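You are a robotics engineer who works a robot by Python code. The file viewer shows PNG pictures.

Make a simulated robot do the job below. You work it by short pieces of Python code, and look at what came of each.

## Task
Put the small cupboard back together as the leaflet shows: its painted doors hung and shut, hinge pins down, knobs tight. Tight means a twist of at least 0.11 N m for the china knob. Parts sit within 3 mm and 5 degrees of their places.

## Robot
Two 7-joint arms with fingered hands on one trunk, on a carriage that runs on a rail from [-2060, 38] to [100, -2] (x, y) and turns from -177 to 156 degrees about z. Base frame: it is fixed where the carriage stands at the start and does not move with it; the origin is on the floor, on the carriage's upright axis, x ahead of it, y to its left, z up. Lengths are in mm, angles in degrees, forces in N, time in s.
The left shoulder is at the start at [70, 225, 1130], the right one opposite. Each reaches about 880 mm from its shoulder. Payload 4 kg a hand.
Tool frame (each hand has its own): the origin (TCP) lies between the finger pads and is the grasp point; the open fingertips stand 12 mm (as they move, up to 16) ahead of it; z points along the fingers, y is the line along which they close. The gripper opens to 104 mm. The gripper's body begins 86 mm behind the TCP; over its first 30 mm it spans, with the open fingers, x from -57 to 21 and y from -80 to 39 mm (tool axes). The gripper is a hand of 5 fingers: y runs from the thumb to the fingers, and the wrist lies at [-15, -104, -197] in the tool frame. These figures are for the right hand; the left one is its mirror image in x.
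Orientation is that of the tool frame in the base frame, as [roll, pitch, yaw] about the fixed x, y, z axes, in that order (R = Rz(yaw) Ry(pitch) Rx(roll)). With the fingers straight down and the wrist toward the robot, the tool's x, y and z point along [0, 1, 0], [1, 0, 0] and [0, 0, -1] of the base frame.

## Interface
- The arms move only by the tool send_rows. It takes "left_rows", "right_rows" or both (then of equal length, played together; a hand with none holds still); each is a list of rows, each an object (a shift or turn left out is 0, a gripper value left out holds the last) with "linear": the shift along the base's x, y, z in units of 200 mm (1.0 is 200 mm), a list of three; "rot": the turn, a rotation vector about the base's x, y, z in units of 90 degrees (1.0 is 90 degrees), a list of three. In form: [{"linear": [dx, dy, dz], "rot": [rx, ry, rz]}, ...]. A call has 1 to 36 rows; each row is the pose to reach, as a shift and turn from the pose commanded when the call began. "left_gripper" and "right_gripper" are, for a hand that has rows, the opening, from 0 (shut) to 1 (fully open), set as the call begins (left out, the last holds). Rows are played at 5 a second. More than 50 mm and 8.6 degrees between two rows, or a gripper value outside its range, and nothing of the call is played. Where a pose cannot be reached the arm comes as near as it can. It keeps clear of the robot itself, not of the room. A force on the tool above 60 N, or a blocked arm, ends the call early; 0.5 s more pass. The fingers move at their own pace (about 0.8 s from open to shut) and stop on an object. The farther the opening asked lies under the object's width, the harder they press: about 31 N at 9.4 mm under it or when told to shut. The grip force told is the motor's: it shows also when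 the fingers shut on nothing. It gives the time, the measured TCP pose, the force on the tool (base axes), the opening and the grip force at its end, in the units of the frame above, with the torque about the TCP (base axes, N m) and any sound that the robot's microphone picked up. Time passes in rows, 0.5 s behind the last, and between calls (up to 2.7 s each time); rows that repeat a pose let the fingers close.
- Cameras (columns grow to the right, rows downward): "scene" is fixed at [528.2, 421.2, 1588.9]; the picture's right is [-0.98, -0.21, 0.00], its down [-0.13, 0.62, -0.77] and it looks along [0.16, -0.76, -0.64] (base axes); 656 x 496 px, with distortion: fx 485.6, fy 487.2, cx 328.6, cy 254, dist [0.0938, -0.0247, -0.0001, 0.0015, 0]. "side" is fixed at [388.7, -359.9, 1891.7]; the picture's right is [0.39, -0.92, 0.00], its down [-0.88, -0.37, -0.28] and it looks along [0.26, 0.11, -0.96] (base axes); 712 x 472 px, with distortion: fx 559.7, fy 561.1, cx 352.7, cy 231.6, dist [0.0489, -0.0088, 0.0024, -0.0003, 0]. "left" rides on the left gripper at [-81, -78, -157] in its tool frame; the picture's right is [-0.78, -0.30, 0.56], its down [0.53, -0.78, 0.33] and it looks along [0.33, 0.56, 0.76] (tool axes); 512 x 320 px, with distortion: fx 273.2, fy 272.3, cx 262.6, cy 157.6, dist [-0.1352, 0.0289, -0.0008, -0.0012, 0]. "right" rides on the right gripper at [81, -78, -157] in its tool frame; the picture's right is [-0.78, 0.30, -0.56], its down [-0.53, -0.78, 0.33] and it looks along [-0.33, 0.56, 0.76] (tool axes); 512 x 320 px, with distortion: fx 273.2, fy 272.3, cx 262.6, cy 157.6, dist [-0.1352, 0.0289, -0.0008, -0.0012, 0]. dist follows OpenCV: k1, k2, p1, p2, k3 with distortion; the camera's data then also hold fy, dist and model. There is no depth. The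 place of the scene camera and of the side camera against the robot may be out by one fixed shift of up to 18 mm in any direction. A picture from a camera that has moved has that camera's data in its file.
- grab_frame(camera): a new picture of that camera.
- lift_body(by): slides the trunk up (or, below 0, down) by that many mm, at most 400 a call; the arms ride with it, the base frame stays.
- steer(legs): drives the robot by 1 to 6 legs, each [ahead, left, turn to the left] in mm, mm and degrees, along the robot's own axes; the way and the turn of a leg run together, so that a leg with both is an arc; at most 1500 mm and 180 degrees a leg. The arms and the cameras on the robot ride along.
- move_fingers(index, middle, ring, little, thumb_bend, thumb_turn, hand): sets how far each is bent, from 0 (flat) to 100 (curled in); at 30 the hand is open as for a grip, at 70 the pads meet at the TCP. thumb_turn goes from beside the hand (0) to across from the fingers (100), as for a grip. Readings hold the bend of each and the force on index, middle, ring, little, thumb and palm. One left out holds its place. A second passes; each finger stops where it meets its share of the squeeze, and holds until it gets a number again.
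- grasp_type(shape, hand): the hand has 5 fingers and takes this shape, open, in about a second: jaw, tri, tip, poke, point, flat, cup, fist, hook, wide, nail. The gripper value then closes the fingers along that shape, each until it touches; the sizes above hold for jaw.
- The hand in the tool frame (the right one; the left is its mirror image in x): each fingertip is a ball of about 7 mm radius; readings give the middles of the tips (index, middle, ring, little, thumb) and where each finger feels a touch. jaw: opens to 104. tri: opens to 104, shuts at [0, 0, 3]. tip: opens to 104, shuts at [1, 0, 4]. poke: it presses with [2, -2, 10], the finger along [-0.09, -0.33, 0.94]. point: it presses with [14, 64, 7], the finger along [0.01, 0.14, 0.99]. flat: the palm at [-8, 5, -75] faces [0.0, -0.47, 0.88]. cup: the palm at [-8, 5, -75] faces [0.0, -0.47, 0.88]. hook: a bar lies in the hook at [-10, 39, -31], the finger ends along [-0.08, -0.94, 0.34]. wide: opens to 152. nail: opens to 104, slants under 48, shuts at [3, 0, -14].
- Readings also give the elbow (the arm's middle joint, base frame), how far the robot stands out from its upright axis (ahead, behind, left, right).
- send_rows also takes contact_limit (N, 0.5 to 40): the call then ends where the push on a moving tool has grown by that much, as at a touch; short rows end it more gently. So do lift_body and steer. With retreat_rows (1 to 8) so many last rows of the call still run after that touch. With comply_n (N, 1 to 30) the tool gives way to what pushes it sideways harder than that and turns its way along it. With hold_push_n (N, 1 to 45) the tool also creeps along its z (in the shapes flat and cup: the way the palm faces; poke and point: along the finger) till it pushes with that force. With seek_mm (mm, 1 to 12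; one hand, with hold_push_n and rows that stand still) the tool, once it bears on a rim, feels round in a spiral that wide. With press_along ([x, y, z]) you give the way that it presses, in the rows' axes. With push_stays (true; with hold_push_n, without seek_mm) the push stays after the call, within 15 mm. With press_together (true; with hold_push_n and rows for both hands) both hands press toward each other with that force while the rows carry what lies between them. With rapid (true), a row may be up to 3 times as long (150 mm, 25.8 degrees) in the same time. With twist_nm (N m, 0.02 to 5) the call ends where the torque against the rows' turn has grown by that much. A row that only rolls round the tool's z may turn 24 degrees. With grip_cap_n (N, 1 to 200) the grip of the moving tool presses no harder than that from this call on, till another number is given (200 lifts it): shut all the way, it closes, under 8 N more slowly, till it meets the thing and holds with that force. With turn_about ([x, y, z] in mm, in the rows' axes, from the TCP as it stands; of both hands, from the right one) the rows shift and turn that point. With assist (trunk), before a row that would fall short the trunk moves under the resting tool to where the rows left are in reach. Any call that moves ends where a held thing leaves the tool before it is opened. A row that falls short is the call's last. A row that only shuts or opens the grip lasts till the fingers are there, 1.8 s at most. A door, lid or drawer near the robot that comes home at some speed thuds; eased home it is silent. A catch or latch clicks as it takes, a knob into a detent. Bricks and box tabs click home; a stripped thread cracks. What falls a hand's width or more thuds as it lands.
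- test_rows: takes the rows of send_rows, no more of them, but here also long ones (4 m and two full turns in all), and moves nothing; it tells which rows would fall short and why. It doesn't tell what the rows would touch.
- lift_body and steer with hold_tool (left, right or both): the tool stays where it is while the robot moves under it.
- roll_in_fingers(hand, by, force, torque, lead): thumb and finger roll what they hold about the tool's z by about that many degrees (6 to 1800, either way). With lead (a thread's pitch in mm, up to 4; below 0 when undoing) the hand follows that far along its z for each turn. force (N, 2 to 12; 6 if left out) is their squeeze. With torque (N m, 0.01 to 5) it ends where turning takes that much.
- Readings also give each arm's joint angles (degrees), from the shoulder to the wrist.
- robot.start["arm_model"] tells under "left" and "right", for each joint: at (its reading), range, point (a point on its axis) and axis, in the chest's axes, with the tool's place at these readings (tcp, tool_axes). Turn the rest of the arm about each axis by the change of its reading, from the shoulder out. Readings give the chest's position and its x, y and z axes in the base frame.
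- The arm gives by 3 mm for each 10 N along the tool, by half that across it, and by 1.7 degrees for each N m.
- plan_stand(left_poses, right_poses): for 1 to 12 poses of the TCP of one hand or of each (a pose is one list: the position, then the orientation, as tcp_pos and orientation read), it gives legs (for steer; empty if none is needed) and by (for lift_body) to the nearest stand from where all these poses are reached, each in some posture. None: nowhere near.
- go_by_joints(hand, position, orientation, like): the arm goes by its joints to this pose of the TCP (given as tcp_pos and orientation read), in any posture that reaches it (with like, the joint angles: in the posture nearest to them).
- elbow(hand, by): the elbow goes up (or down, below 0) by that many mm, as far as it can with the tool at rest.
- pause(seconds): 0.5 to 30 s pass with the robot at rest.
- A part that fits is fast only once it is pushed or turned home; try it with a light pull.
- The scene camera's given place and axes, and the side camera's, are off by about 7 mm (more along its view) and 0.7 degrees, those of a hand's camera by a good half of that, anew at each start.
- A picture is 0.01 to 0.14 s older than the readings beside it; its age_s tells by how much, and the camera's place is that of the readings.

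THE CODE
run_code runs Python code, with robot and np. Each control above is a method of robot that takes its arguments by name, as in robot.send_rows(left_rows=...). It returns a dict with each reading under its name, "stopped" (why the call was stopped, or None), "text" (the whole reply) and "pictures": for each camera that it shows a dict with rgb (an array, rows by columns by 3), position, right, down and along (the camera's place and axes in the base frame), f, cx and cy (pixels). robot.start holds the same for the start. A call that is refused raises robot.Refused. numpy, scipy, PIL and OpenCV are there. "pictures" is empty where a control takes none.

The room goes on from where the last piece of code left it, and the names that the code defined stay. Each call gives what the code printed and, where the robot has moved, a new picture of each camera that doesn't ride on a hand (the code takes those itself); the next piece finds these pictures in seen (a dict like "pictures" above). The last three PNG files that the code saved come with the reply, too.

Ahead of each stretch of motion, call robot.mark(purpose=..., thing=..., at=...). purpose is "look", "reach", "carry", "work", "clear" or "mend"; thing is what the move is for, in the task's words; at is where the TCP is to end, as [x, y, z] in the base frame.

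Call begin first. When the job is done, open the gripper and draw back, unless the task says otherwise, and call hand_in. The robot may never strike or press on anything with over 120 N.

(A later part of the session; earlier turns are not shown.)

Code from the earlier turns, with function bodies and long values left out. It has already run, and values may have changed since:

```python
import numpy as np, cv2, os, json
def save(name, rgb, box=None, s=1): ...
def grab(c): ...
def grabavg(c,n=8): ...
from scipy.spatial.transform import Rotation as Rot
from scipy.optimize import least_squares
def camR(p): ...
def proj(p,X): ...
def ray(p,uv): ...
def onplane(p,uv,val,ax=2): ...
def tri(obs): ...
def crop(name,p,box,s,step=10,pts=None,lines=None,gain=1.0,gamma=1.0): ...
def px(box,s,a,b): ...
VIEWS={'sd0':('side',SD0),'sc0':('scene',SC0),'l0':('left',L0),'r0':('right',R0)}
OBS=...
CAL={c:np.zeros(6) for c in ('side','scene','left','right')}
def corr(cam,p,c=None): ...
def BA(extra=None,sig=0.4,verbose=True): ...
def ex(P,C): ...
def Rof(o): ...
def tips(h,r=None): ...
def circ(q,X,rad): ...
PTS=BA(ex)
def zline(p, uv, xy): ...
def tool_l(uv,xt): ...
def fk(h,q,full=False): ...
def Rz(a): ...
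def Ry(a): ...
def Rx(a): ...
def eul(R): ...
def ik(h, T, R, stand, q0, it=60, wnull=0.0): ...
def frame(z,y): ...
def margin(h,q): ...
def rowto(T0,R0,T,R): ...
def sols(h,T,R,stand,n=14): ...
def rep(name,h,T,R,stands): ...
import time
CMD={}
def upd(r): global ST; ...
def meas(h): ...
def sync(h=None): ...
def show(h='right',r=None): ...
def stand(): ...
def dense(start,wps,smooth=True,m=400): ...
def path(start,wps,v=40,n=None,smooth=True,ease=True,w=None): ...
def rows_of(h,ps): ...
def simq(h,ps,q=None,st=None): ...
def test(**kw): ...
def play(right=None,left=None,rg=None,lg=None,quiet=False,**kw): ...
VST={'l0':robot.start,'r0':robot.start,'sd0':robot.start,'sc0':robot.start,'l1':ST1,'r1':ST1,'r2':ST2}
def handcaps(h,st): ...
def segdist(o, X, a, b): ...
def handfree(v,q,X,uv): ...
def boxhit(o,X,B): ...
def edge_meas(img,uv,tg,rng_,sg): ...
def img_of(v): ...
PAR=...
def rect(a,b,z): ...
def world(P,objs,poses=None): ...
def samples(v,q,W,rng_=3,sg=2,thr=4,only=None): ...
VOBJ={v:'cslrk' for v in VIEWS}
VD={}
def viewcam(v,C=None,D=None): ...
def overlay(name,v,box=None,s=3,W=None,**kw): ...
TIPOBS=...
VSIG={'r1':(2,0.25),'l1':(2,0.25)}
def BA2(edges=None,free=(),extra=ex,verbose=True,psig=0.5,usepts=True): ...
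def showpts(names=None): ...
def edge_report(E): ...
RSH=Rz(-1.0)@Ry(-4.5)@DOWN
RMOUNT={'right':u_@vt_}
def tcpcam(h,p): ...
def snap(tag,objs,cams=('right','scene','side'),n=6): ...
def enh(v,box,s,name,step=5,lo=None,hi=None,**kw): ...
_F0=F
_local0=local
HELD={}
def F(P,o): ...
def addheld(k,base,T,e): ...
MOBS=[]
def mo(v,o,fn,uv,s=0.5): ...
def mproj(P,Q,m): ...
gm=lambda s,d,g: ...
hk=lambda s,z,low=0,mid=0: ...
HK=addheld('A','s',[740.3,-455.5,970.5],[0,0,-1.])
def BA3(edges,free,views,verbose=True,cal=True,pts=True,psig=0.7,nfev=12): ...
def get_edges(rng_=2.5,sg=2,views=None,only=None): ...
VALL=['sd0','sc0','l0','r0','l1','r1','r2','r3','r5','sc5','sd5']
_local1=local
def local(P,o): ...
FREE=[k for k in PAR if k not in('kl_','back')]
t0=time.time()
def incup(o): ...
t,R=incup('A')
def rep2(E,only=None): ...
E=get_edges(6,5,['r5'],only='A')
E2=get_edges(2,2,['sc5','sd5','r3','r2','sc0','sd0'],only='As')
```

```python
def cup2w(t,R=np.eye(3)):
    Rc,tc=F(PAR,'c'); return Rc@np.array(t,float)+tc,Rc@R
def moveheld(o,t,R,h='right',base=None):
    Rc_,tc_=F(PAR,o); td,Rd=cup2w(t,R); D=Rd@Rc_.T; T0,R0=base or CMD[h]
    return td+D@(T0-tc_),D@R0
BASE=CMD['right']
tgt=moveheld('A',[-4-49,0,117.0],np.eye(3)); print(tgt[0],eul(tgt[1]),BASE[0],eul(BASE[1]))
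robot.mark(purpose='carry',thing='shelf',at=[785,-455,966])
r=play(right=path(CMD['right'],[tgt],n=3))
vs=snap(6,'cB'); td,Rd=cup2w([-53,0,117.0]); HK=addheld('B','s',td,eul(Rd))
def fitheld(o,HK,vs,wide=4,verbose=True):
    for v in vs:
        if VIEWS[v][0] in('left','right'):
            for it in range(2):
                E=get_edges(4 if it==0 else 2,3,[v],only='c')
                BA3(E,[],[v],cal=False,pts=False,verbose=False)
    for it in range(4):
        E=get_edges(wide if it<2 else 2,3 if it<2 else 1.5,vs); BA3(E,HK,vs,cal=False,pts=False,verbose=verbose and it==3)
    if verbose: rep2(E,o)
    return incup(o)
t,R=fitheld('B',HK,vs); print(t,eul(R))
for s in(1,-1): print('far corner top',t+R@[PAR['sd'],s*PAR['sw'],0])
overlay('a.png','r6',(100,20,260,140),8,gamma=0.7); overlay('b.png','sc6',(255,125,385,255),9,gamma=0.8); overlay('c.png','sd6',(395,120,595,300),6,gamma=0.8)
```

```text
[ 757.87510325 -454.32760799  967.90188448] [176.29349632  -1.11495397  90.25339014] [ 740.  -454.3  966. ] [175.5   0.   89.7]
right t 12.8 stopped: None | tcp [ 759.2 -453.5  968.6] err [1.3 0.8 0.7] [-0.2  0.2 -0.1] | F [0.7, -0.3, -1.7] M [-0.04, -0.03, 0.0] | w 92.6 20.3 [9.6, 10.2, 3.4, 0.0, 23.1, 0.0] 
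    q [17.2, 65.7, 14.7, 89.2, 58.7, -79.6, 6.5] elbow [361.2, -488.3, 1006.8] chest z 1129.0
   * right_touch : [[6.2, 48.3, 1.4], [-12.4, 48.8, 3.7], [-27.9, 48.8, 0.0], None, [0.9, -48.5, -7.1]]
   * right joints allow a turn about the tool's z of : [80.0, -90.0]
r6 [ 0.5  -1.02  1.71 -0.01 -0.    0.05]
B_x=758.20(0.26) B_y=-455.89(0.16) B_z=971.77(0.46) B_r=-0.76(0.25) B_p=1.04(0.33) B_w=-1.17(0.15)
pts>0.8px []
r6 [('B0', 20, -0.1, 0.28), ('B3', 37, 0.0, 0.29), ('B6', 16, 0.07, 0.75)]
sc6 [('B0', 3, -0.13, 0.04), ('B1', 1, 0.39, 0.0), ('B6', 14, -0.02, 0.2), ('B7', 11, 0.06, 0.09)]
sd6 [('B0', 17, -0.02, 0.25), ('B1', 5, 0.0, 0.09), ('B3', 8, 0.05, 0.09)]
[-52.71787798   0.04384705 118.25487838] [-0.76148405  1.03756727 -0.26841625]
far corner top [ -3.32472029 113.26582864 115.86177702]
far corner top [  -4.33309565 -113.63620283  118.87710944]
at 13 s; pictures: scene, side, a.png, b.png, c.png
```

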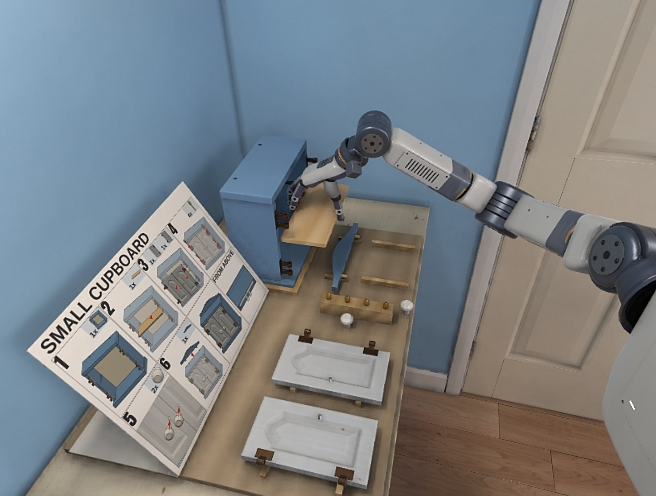

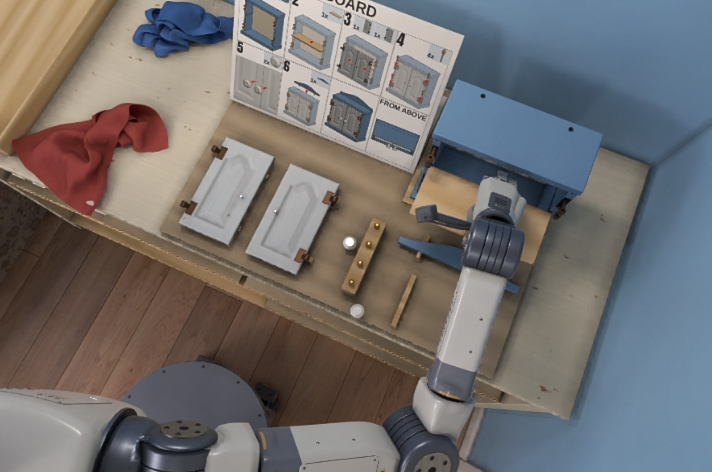

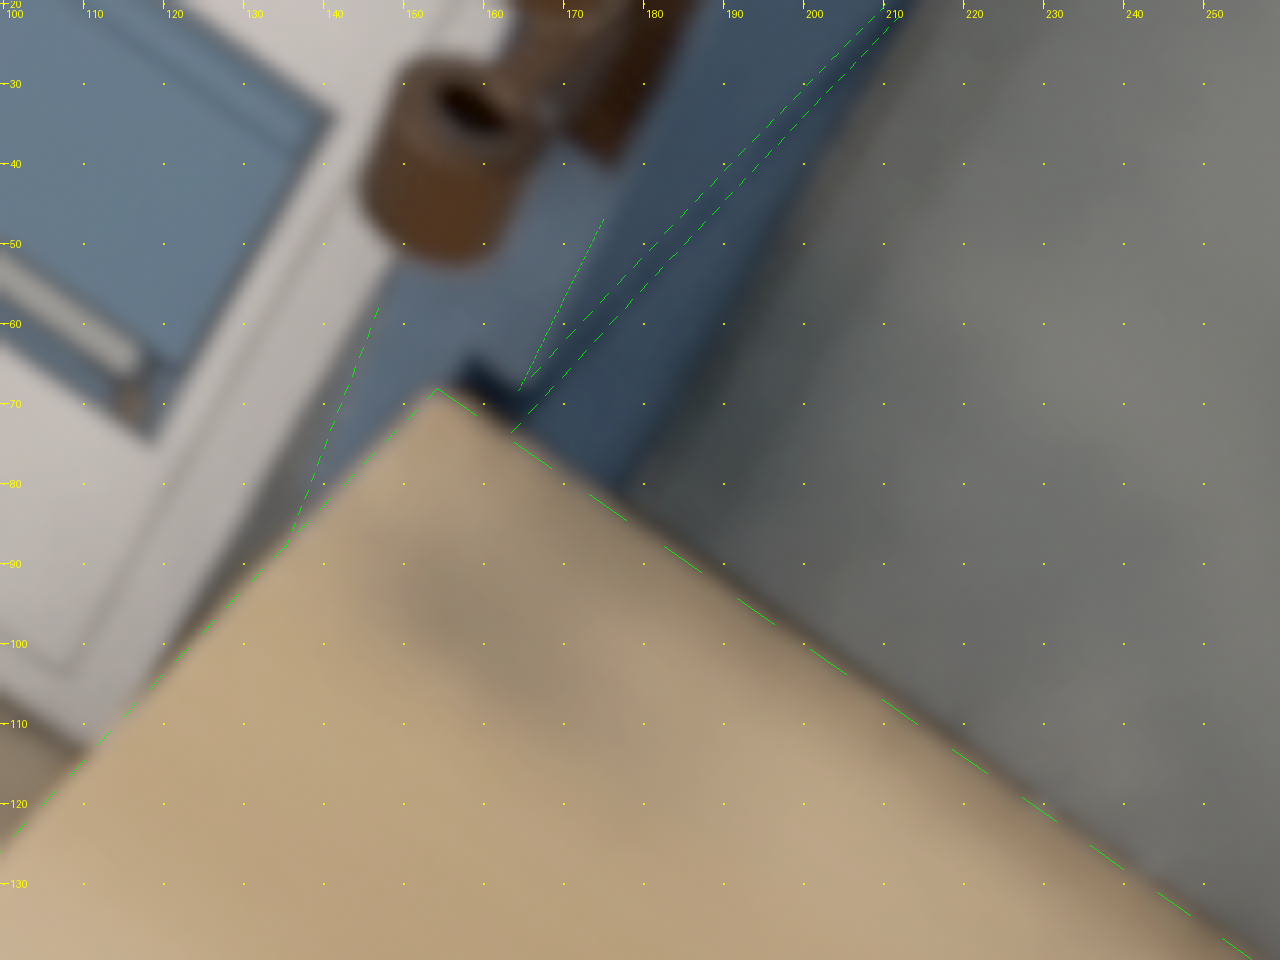

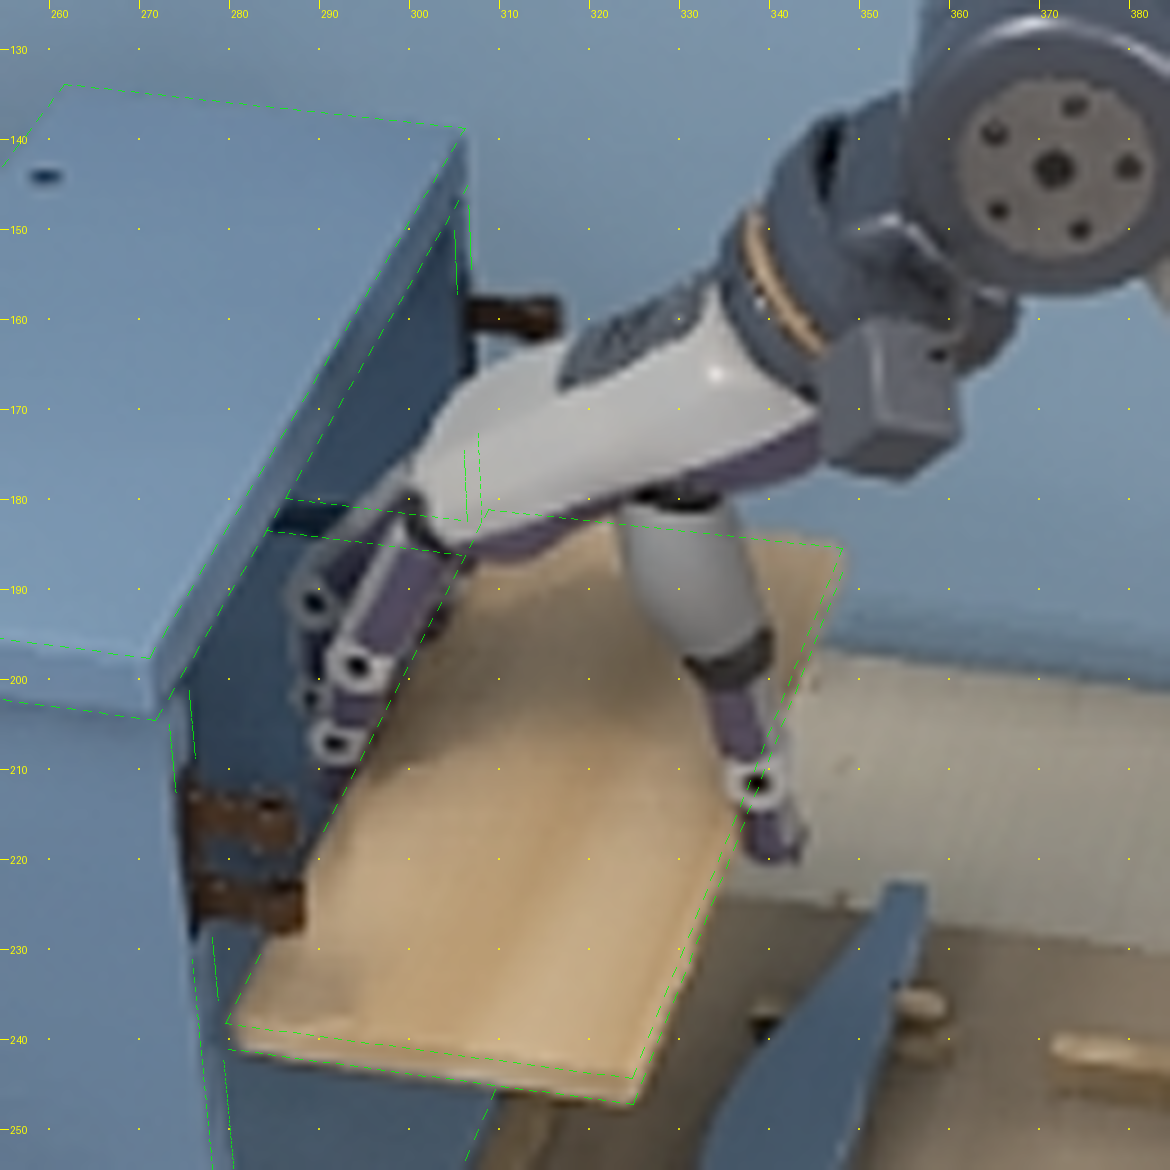

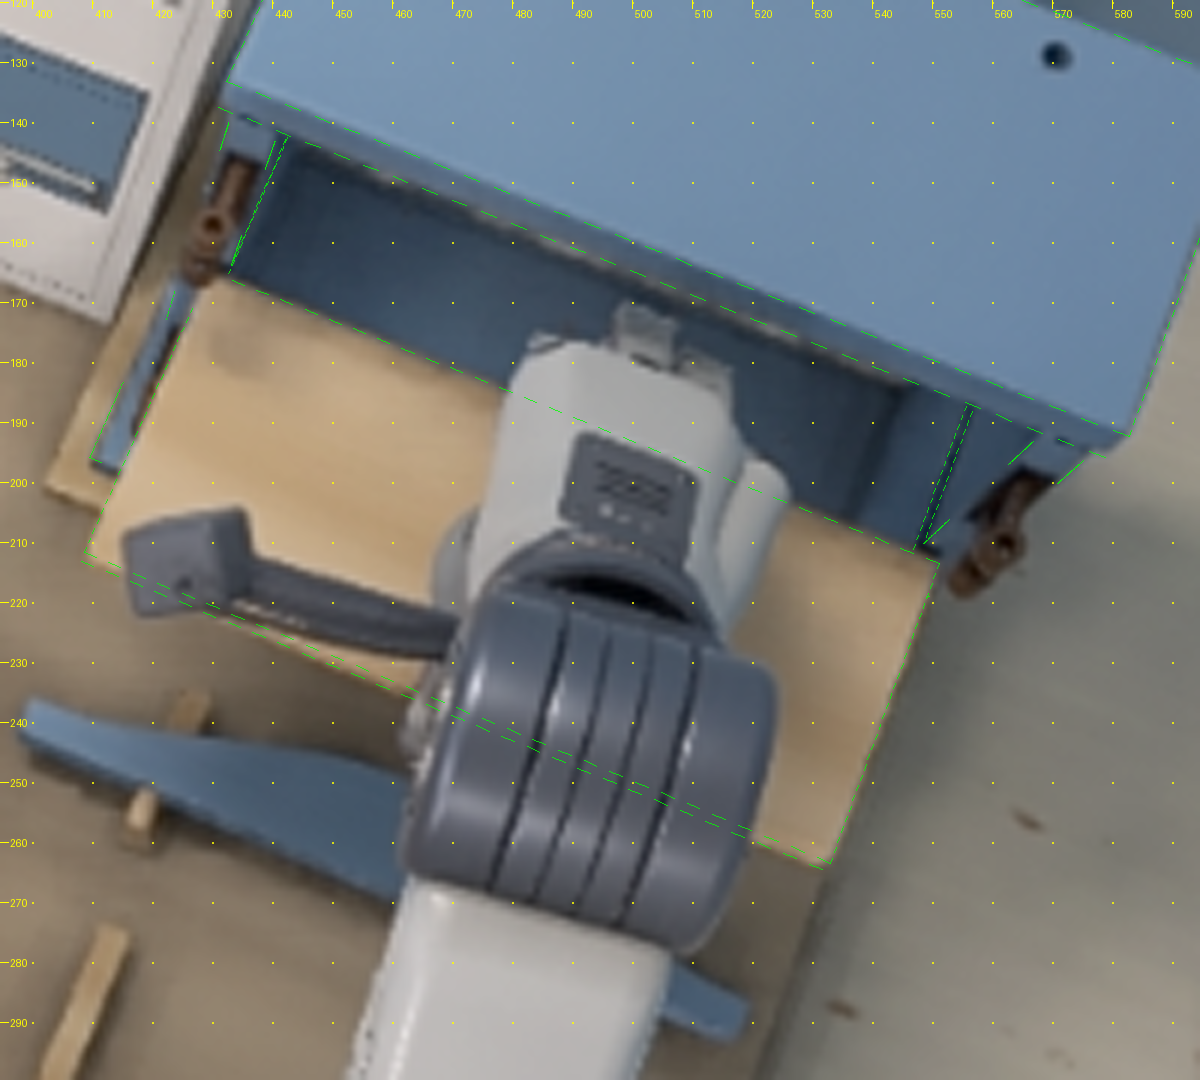

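```python
HANDPOLY=np.array([(320,110),(345,100),(368,101),(420,138),(512,200),(512,320),(390,320),(364,256),(300,290),(262,275),(262,252),(285,208),(312,188),(338,180),(318,150)])
def handfree(v,q,X,uv):
    cam=VIEWS[v][0]; st=VST[v]; ok=np.ones(len(X),bool); o=q['position']
    for h in('left','right'):
        C,T,R,m=handcaps(h,st)
        if cam==h:
            C=C[:8]+[((C[8][0]+C[8][1])/2,C[8][1],11)]; poly=HANDPOLY.astype(np.float32).copy()
            if h=='left': poly[:,0]=524-poly[:,0]; poly[:,1]+=5; poly[4:6,0]=0
            ok&=np.array([cv2.pointPolygonTest(poly,(float(a),float(b)),True)<-3 for a,b in uv])
        else:
            W=T+R@(np.array([-15,-104,-197])*m); E=np.array(st[h+'_elbow'])
            C=C+[(W,T+R@(np.array([-15,-60,-135])*m),42),(W,W+1e-3,58),(W,E,50),(T+R@(np.array([85,-82,-165])*m),W*0.5+0.5*(T+R@(np.array([-15,-60,-135])*m)),24)]
        for a,b,r in C: ok&=segdist(o,X,a,b)>r+1.5
    return ok
HKA=[k for k in PAR if k.startswith('A_')]; HKB=[k for k in PAR if k.startswith('B_')]
for o,hk_,vs in(('A',HKA,['r5','sc5','sd5']),('B',HKB,['r6','sc6','sd6'])):
    t,R=fitheld(o,hk_,vs); print(t,eul(R))
    for s in(1,-1): print('far corner top',t+R@[PAR['sd'],s*PAR['sw'],0])
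    q=viewcam(vs[0]); Rw,tw=F(PAR,o); print('in cam',(camR(q)@(tw-q['position'])).round(2),np.degrees(Rot.from_matrix(RSH@RMOUNT['right'].T@camR(q)@Rw).as_rotvec()).round(2))
a=VIEWS['r4'][1]['rgb'];b=VIEWS['r5'][1]['rgb'];c=VIEWS['r6'][1]['rgb']
crop('a.png',np.dstack([a[...,0],b[...,0],c[...,0]]),(40,50,400,320),4,step=20)
overlay('b.png','r6',step=20)
```

```text
r5 [ 0.93 -0.25  1.89  0.14  0.19  0.04]
A_x=739.67(0.18) A_y=-455.78(0.13) A_z=969.59(0.18) A_r=-1.68(0.14) A_p=-0.71(0.29) A_w=-1.68(0.11)
pts>0.8px []
r5 [('A0', 20, -0.03, 0.15), ('A1', 9, 0.03, 0.31), ('A2', 1, 1.91, 0.0), ('A3', 37, 0.07, 0.73), ('A6', 27, -0.06, 0.25)]
sc5 [('A0', 8, -0.04, 0.07), ('A6', 14, -0.16, 0.15), ('A7', 11, 0.02, 0.13)]
sd5 [('A0', 14, 0.1, 0.09), ('A1', 12, -0.21, 0.14), ('A3', 9, -0.09, 0.13)]
[-71.25325947  -0.14067919 116.07048759] [-1.68190534 -0.7129163  -0.77674014]
far corner top [-20.78512242 112.59879286 113.34896979]
far corner top [ -23.9429048  -114.20578348  120.00881201]
in cam [  1.92  35.68 183.78] [-1.26 -1.   -2.18]
r6 [ 0.36 -1.14  1.72 -0.   -0.02  0.02]
B_x=757.94(0.23) B_y=-455.79(0.15) B_z=972.52(0.18) B_r=-1.12(0.15) B_p=1.21(0.27) B_w=-1.32(0.12)
pts>0.8px []
r6 [('B0', 20, -0.11, 0.38), ('B1', 9, 0.01, 0.34), ('B2', 1, 0.91, 0.0), ('B3', 37, -0.01, 0.39), ('B6', 20, -0.13, 0.18)]
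sc6 [('B0', 3, -0.19, 0.07), ('B1', 1, -0.11, 0.0), ('B6', 14, -0.02, 0.18), ('B7', 11, 0.05, 0.09)]
sd6 [('B0', 15, -0.02, 0.25), ('B1', 9, -0.2, 0.12), ('B3', 9, 0.02, 0.13)]
[-52.97645268   0.13939177 118.99804922] [-1.1150371   1.21117462 -0.41174147]
far corner top [ -3.32257971 113.22615803 115.7570201 ]
far corner top [  -4.85965188 -113.64999053  120.17194426]
in cam [  2.16  35.9  184.1 ] [-1.73  0.05 -2.3 ]
at 13 s; pictures: a.png, b.png
```

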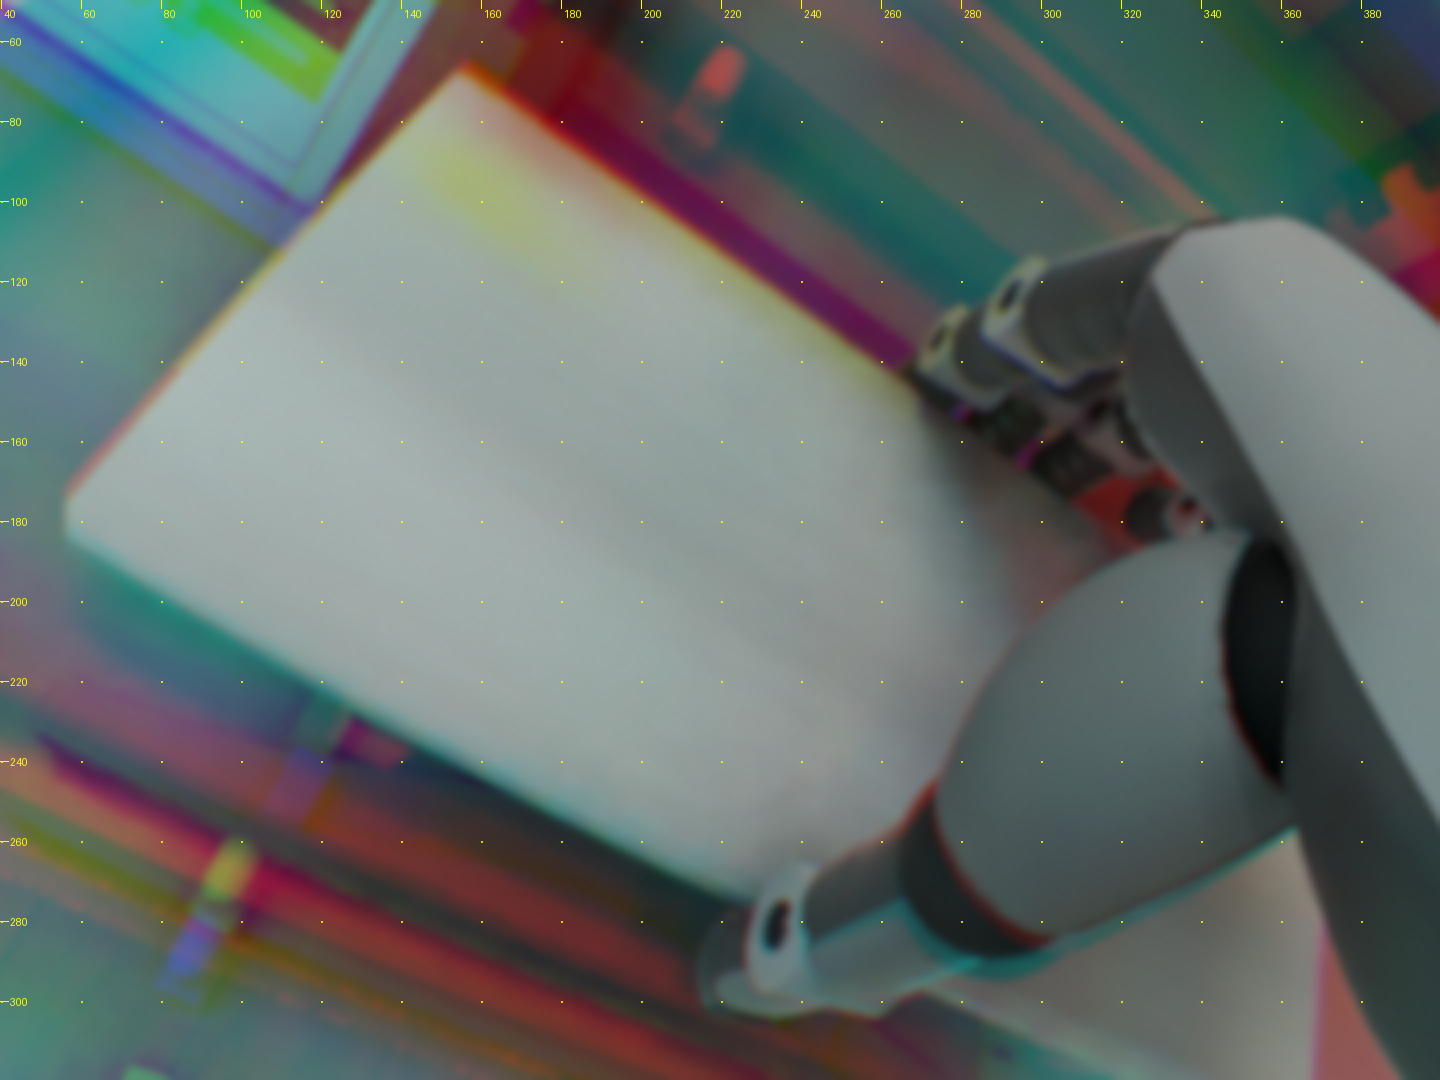

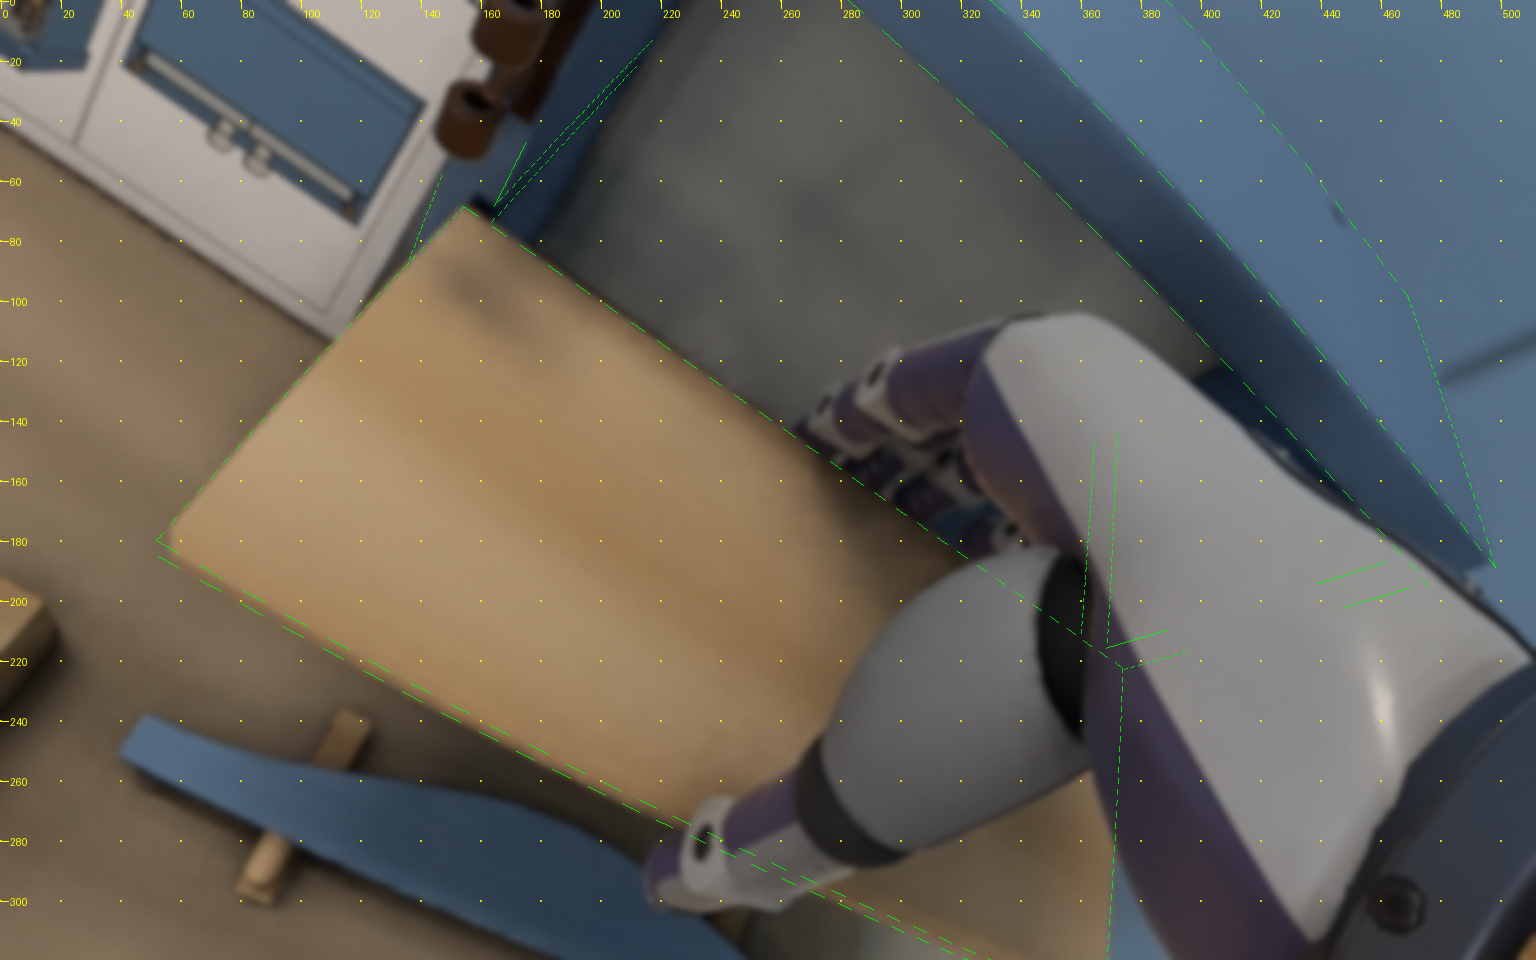

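```python
enh('r6',(40,150,140,240),10,'a.png',lo=60,hi=190)
enh('sc6',(270,225,335,255),18,'b.png',lo=40,hi=210)
enh('r6',(255,245,400,320),9,'c.png',lo=40,hi=190)
_local2=local
NOSE=[True]
def local(P,o):
    S,B=_local2(P,o)
    if HELD.get(o,o)=='s' and NOSE[0]:
        sd,sw,st=P['sd'],P['sw'],P['st']
        S=[((sd,sw,0),(sd,-sw,0),1),((sd,-sw,0),(-sd+5,-sw,0),1),((-sd,-sw,-st/2),(-sd,sw,-st/2),1),((-sd+5,sw,0),(sd,sw,0),0),((-sd+5,sw,-st),(sd,sw,-st),1)]
        B=[((-sd+2,-sw,-st),(sd,sw,0))]
    return S,B
for it in range(2):
    E=get_edges(3,2,['sd0','sc0','r0','r1','r2','r3'],only='s'); BA3(E,['sx','sy','sz','syaw','sd','sw','st'],['sd0','sc0','r0','r1','r2','r3'],cal=False,pts=False,verbose=it==1)
rep2(E)
for o,hk_,vs in(('A',HKA,['r5','sc5','sd5']),('B',HKB,['r6','sc6','sd6'])):
    t,R=fitheld(o,hk_,vs); print(t,eul(R))
    for s in(1,-1): print('far corner top',t+R@[PAR['sd'],s*PAR['sw'],0])
    q=viewcam(vs[0]); Rw,tw=F(PAR,o); print('in cam',(camR(q)@(tw-q['position'])).round(2),np.degrees(Rot.from_matrix(RSH@RMOUNT['right'].T@camR(q)@Rw).as_rotvec()).round(2))
```

```text
r0 [-0.01 -0.36  0.87  0.01  0.03 -0.01]
r1 [-0.76 -0.4   0.79 -0.07  0.04 -0.09]
r2 [-0.5   0.   -0.6  -0.16 -0.05 -0.14]
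r3 [ 1.17 -1.31  0.18 -0.06 -0.03  0.02]
sx=585.64(0.18) sy=-460.36(0.21) sz=859.44(0.33) syaw=-0.98(0.08) sd=48.93(0.11) sw=113.32(0.16) st=9.24(0.65)
pts>0.8px [(6, 'r3', (0.5, 1.0)), (7, 'r3', (0.7, 1.3)), (8, 'r2', (0.4, -1.0)), (26, 'r2', (0.2, 0.8)), (27, 'r2', (0.2, 0.9))]
sd0 [('s0', 30, 0.11, 0.17), ('s1', 8, -0.11, 0.07), ('s2', 14, 0.01, 0.15), ('s3', 11, -0.09, 0.06)]
sc0 [('s0', 24, 0.09, 0.21), ('s1', 9, -0.11, 0.16), ('s2', 24, -0.02, 0.08), ('s3', 7, -0.01, 0.1), ('s4', 10, 0.1, 0.92)]
r0 [('s0', 29, -0.1, 0.09), ('s1', 11, -0.05, 0.04), ('s2', 32, 0.05, 0.21), ('s3', 12, -0.06, 0.05)]
r1 [('s0', 15, 0.04, 0.1), ('s2', 5, 0.07, 0.08), ('s4', 15, -0.02, 0.11)]
r2 [('s0', 39, -0.01, 0.1), ('s1', 2, 0.26, 0.02), ('s2', 30, -0.0, 0.21), ('s3', 29, 0.06, 0.06)]
r3 [('s0', 35, -0.01, 0.31), ('s1', 9, -0.15, 0.94), ('s2', 31, 0.01, 0.16), ('s3', 43, 0.0, 0.08)]
r5 [ 0.94 -0.31  1.92  0.15  0.2   0.04]
A_x=739.02(0.17) A_y=-455.88(0.12) A_z=970.29(0.17) A_r=-1.31(0.11) A_p=-0.57(0.24) A_w=-1.47(0.10)
pts>0.8px []
r5 [('A0', 21, -0.08, 0.12), ('A1', 10, 0.07, 0.4), ('A2', 25, 0.11, 0.24), ('A3', 35, -0.1, 0.67)]
sc5 [('A0', 11, 0.11, 0.1), ('A2', 13, -0.02, 0.13), ('A3', 10, -0.01, 0.11), ('A4', 11, -0.03, 0.09)]
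sd5 [('A0', 19, 0.28, 0.13), ('A1', 13, -0.2, 0.12), ('A3', 10, -0.02, 0.11)]
[-71.8992001   -0.24553244 116.76881921] [-1.31203799 -0.56850033 -0.56233224]
far corner top [-21.83624242 112.56136932 114.65964421]
far corner top [ -24.11153105 -114.01282481  119.84896659]
in cam [  2.24  35.99 182.9 ] [-0.89 -0.87 -1.97]
r6 [ 0.41 -1.12  1.71 -0.   -0.02  0.03]
B_x=757.22(0.23) B_y=-455.91(0.14) B_z=973.17(0.16) B_r=-0.84(0.12) B_p=1.22(0.24) B_w=-1.25(0.12)
pts>0.8px []
r6 [('B0', 21, -0.2, 0.31), ('B1', 8, -0.05, 0.3), ('B2', 22, 0.14, 1.0), ('B3', 34, -0.06, 0.35)]
sc6 [('B0', 7, -0.07, 0.5), ('B1', 2, 0.27, 0.17), ('B2', 15, 0.19, 0.2), ('B3', 10, -0.02, 0.31), ('B4', 11, -0.06, 0.09)]
sd6 [('B0', 18, 0.17, 0.26), ('B1', 8, -0.22, 0.11), ('B3', 10, 0.07, 0.13)]
[-53.69923704   0.01018365 119.65427692] [-0.8394686   1.21839616 -0.34989253]
far corner top [ -4.12447945 113.01990475 116.95394695]
far corner top [  -5.43778756 -113.59700874  120.27376508]
in cam [  2.4   36.26 183.23] [-1.45  0.05 -2.25]
at 13 s; pictures: a.png, b.png, c.png
```

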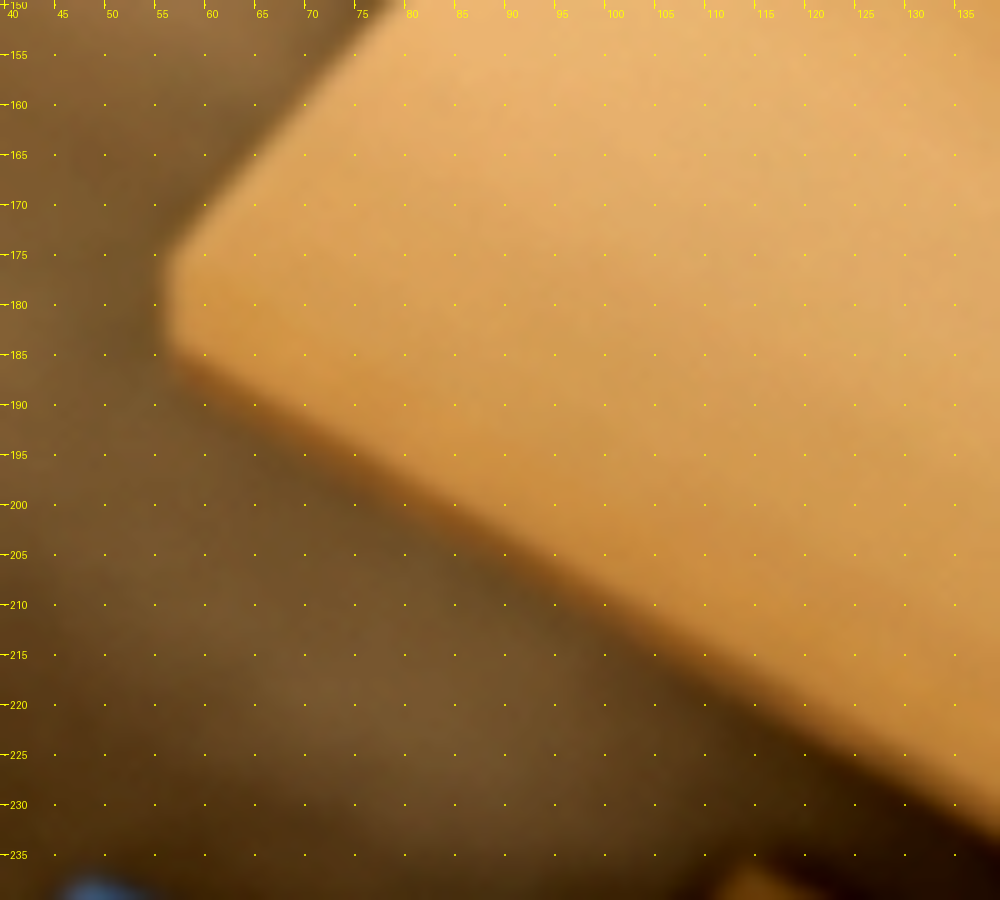

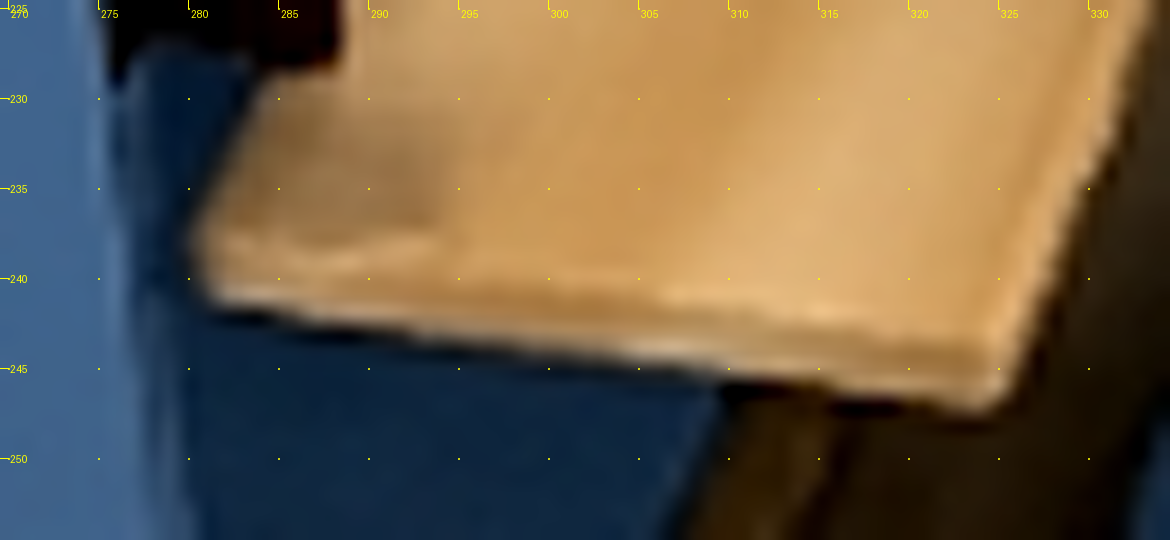

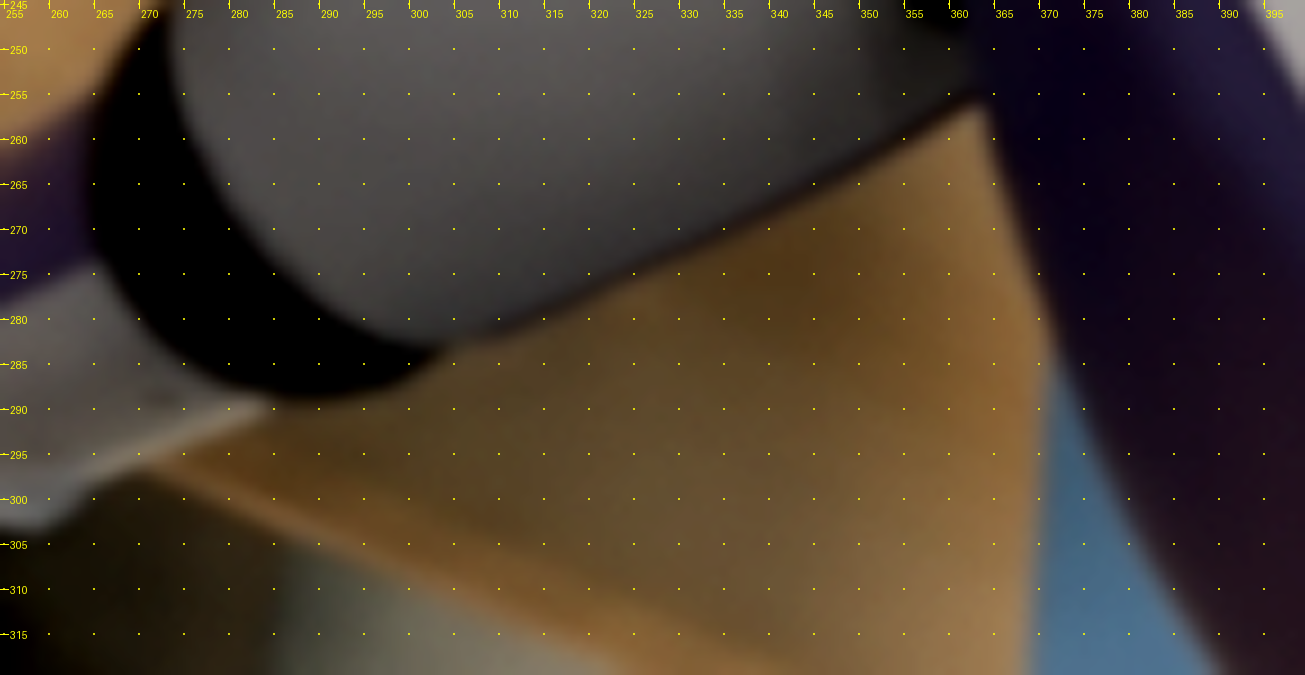

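```python
NOSE[0]=False; PAR['st']=9.
Rc,tc=F(PAR,'c'); U,V_,Wz=Rc.T
piv=cup2w([-4.6,-0.25,118.3])[0]
D=Rc@Rz(0.35)@Ry(-0.8)@Rx(1.15)@Rc.T
T0,R0_=CMD['right']; T1=piv+D@(T0-piv)+0.25*V_-1.1*Wz; R1_=D@R0_
robot.mark(purpose='carry',thing='shelf',at=list(T1+22*U))
p=[(T1+d*U,R1_) for d in(0.5,2.5,5.5,9,12.5,16,19,21.5)]
r=play(right=p,contact_limit=4)
print(r.get('right_touch'))
vs=snap(7,'cC'); t,R=incup('B'); adv=(meas('right')[0]-T1)@U; td,Rd=cup2w([-53.5+adv,0,117.5]); HKC=addheld('C','s',td,eul(Rd)); print('adv',adv)
overlay('a.png','r7',step=20,gamma=0.8); overlay('b.png','sc7',(255,125,385,255),9,gamma=0.8); overlay('c.png','sd7',(395,120,595,300),6,gamma=0.8)
```

```text
right t 14.9 stopped: None | tcp [ 780.2 -453.5  966.1] err [ 0.8  1.1 -0.1] [0.1 0.  0.1] | F [-1.6, -1.4, -2.4] M [0.0, -0.01, -0.01] | w 91.4 19.8 [9.7, 9.9, 3.5, 0.0, 24.1, 0.0] 
    q [23.7, 64.6, 9.2, 84.2, 58.7, -77.5, 4.4] elbow [375.2, -480.5, 1004.6] chest z 1129.0
   * right_touch : [[6.2, 49.1, 0.7], [-11.6, 48.3, 3.9], [-28.6, 49.1, 0.6], None, [-1.6, -49.8, -6.1]]
   * right joints allow a turn about the tool's z of : [80.0, -80.0]
[[6.2, 49.1, 0.7], [-11.6, 48.3, 3.9], [-28.6, 49.1, 0.6], None, [-1.6, -49.8, -6.1]]
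adv 22.26105802811349
at 15 s; pictures: scene, side, a.png, b.png, c.png
```

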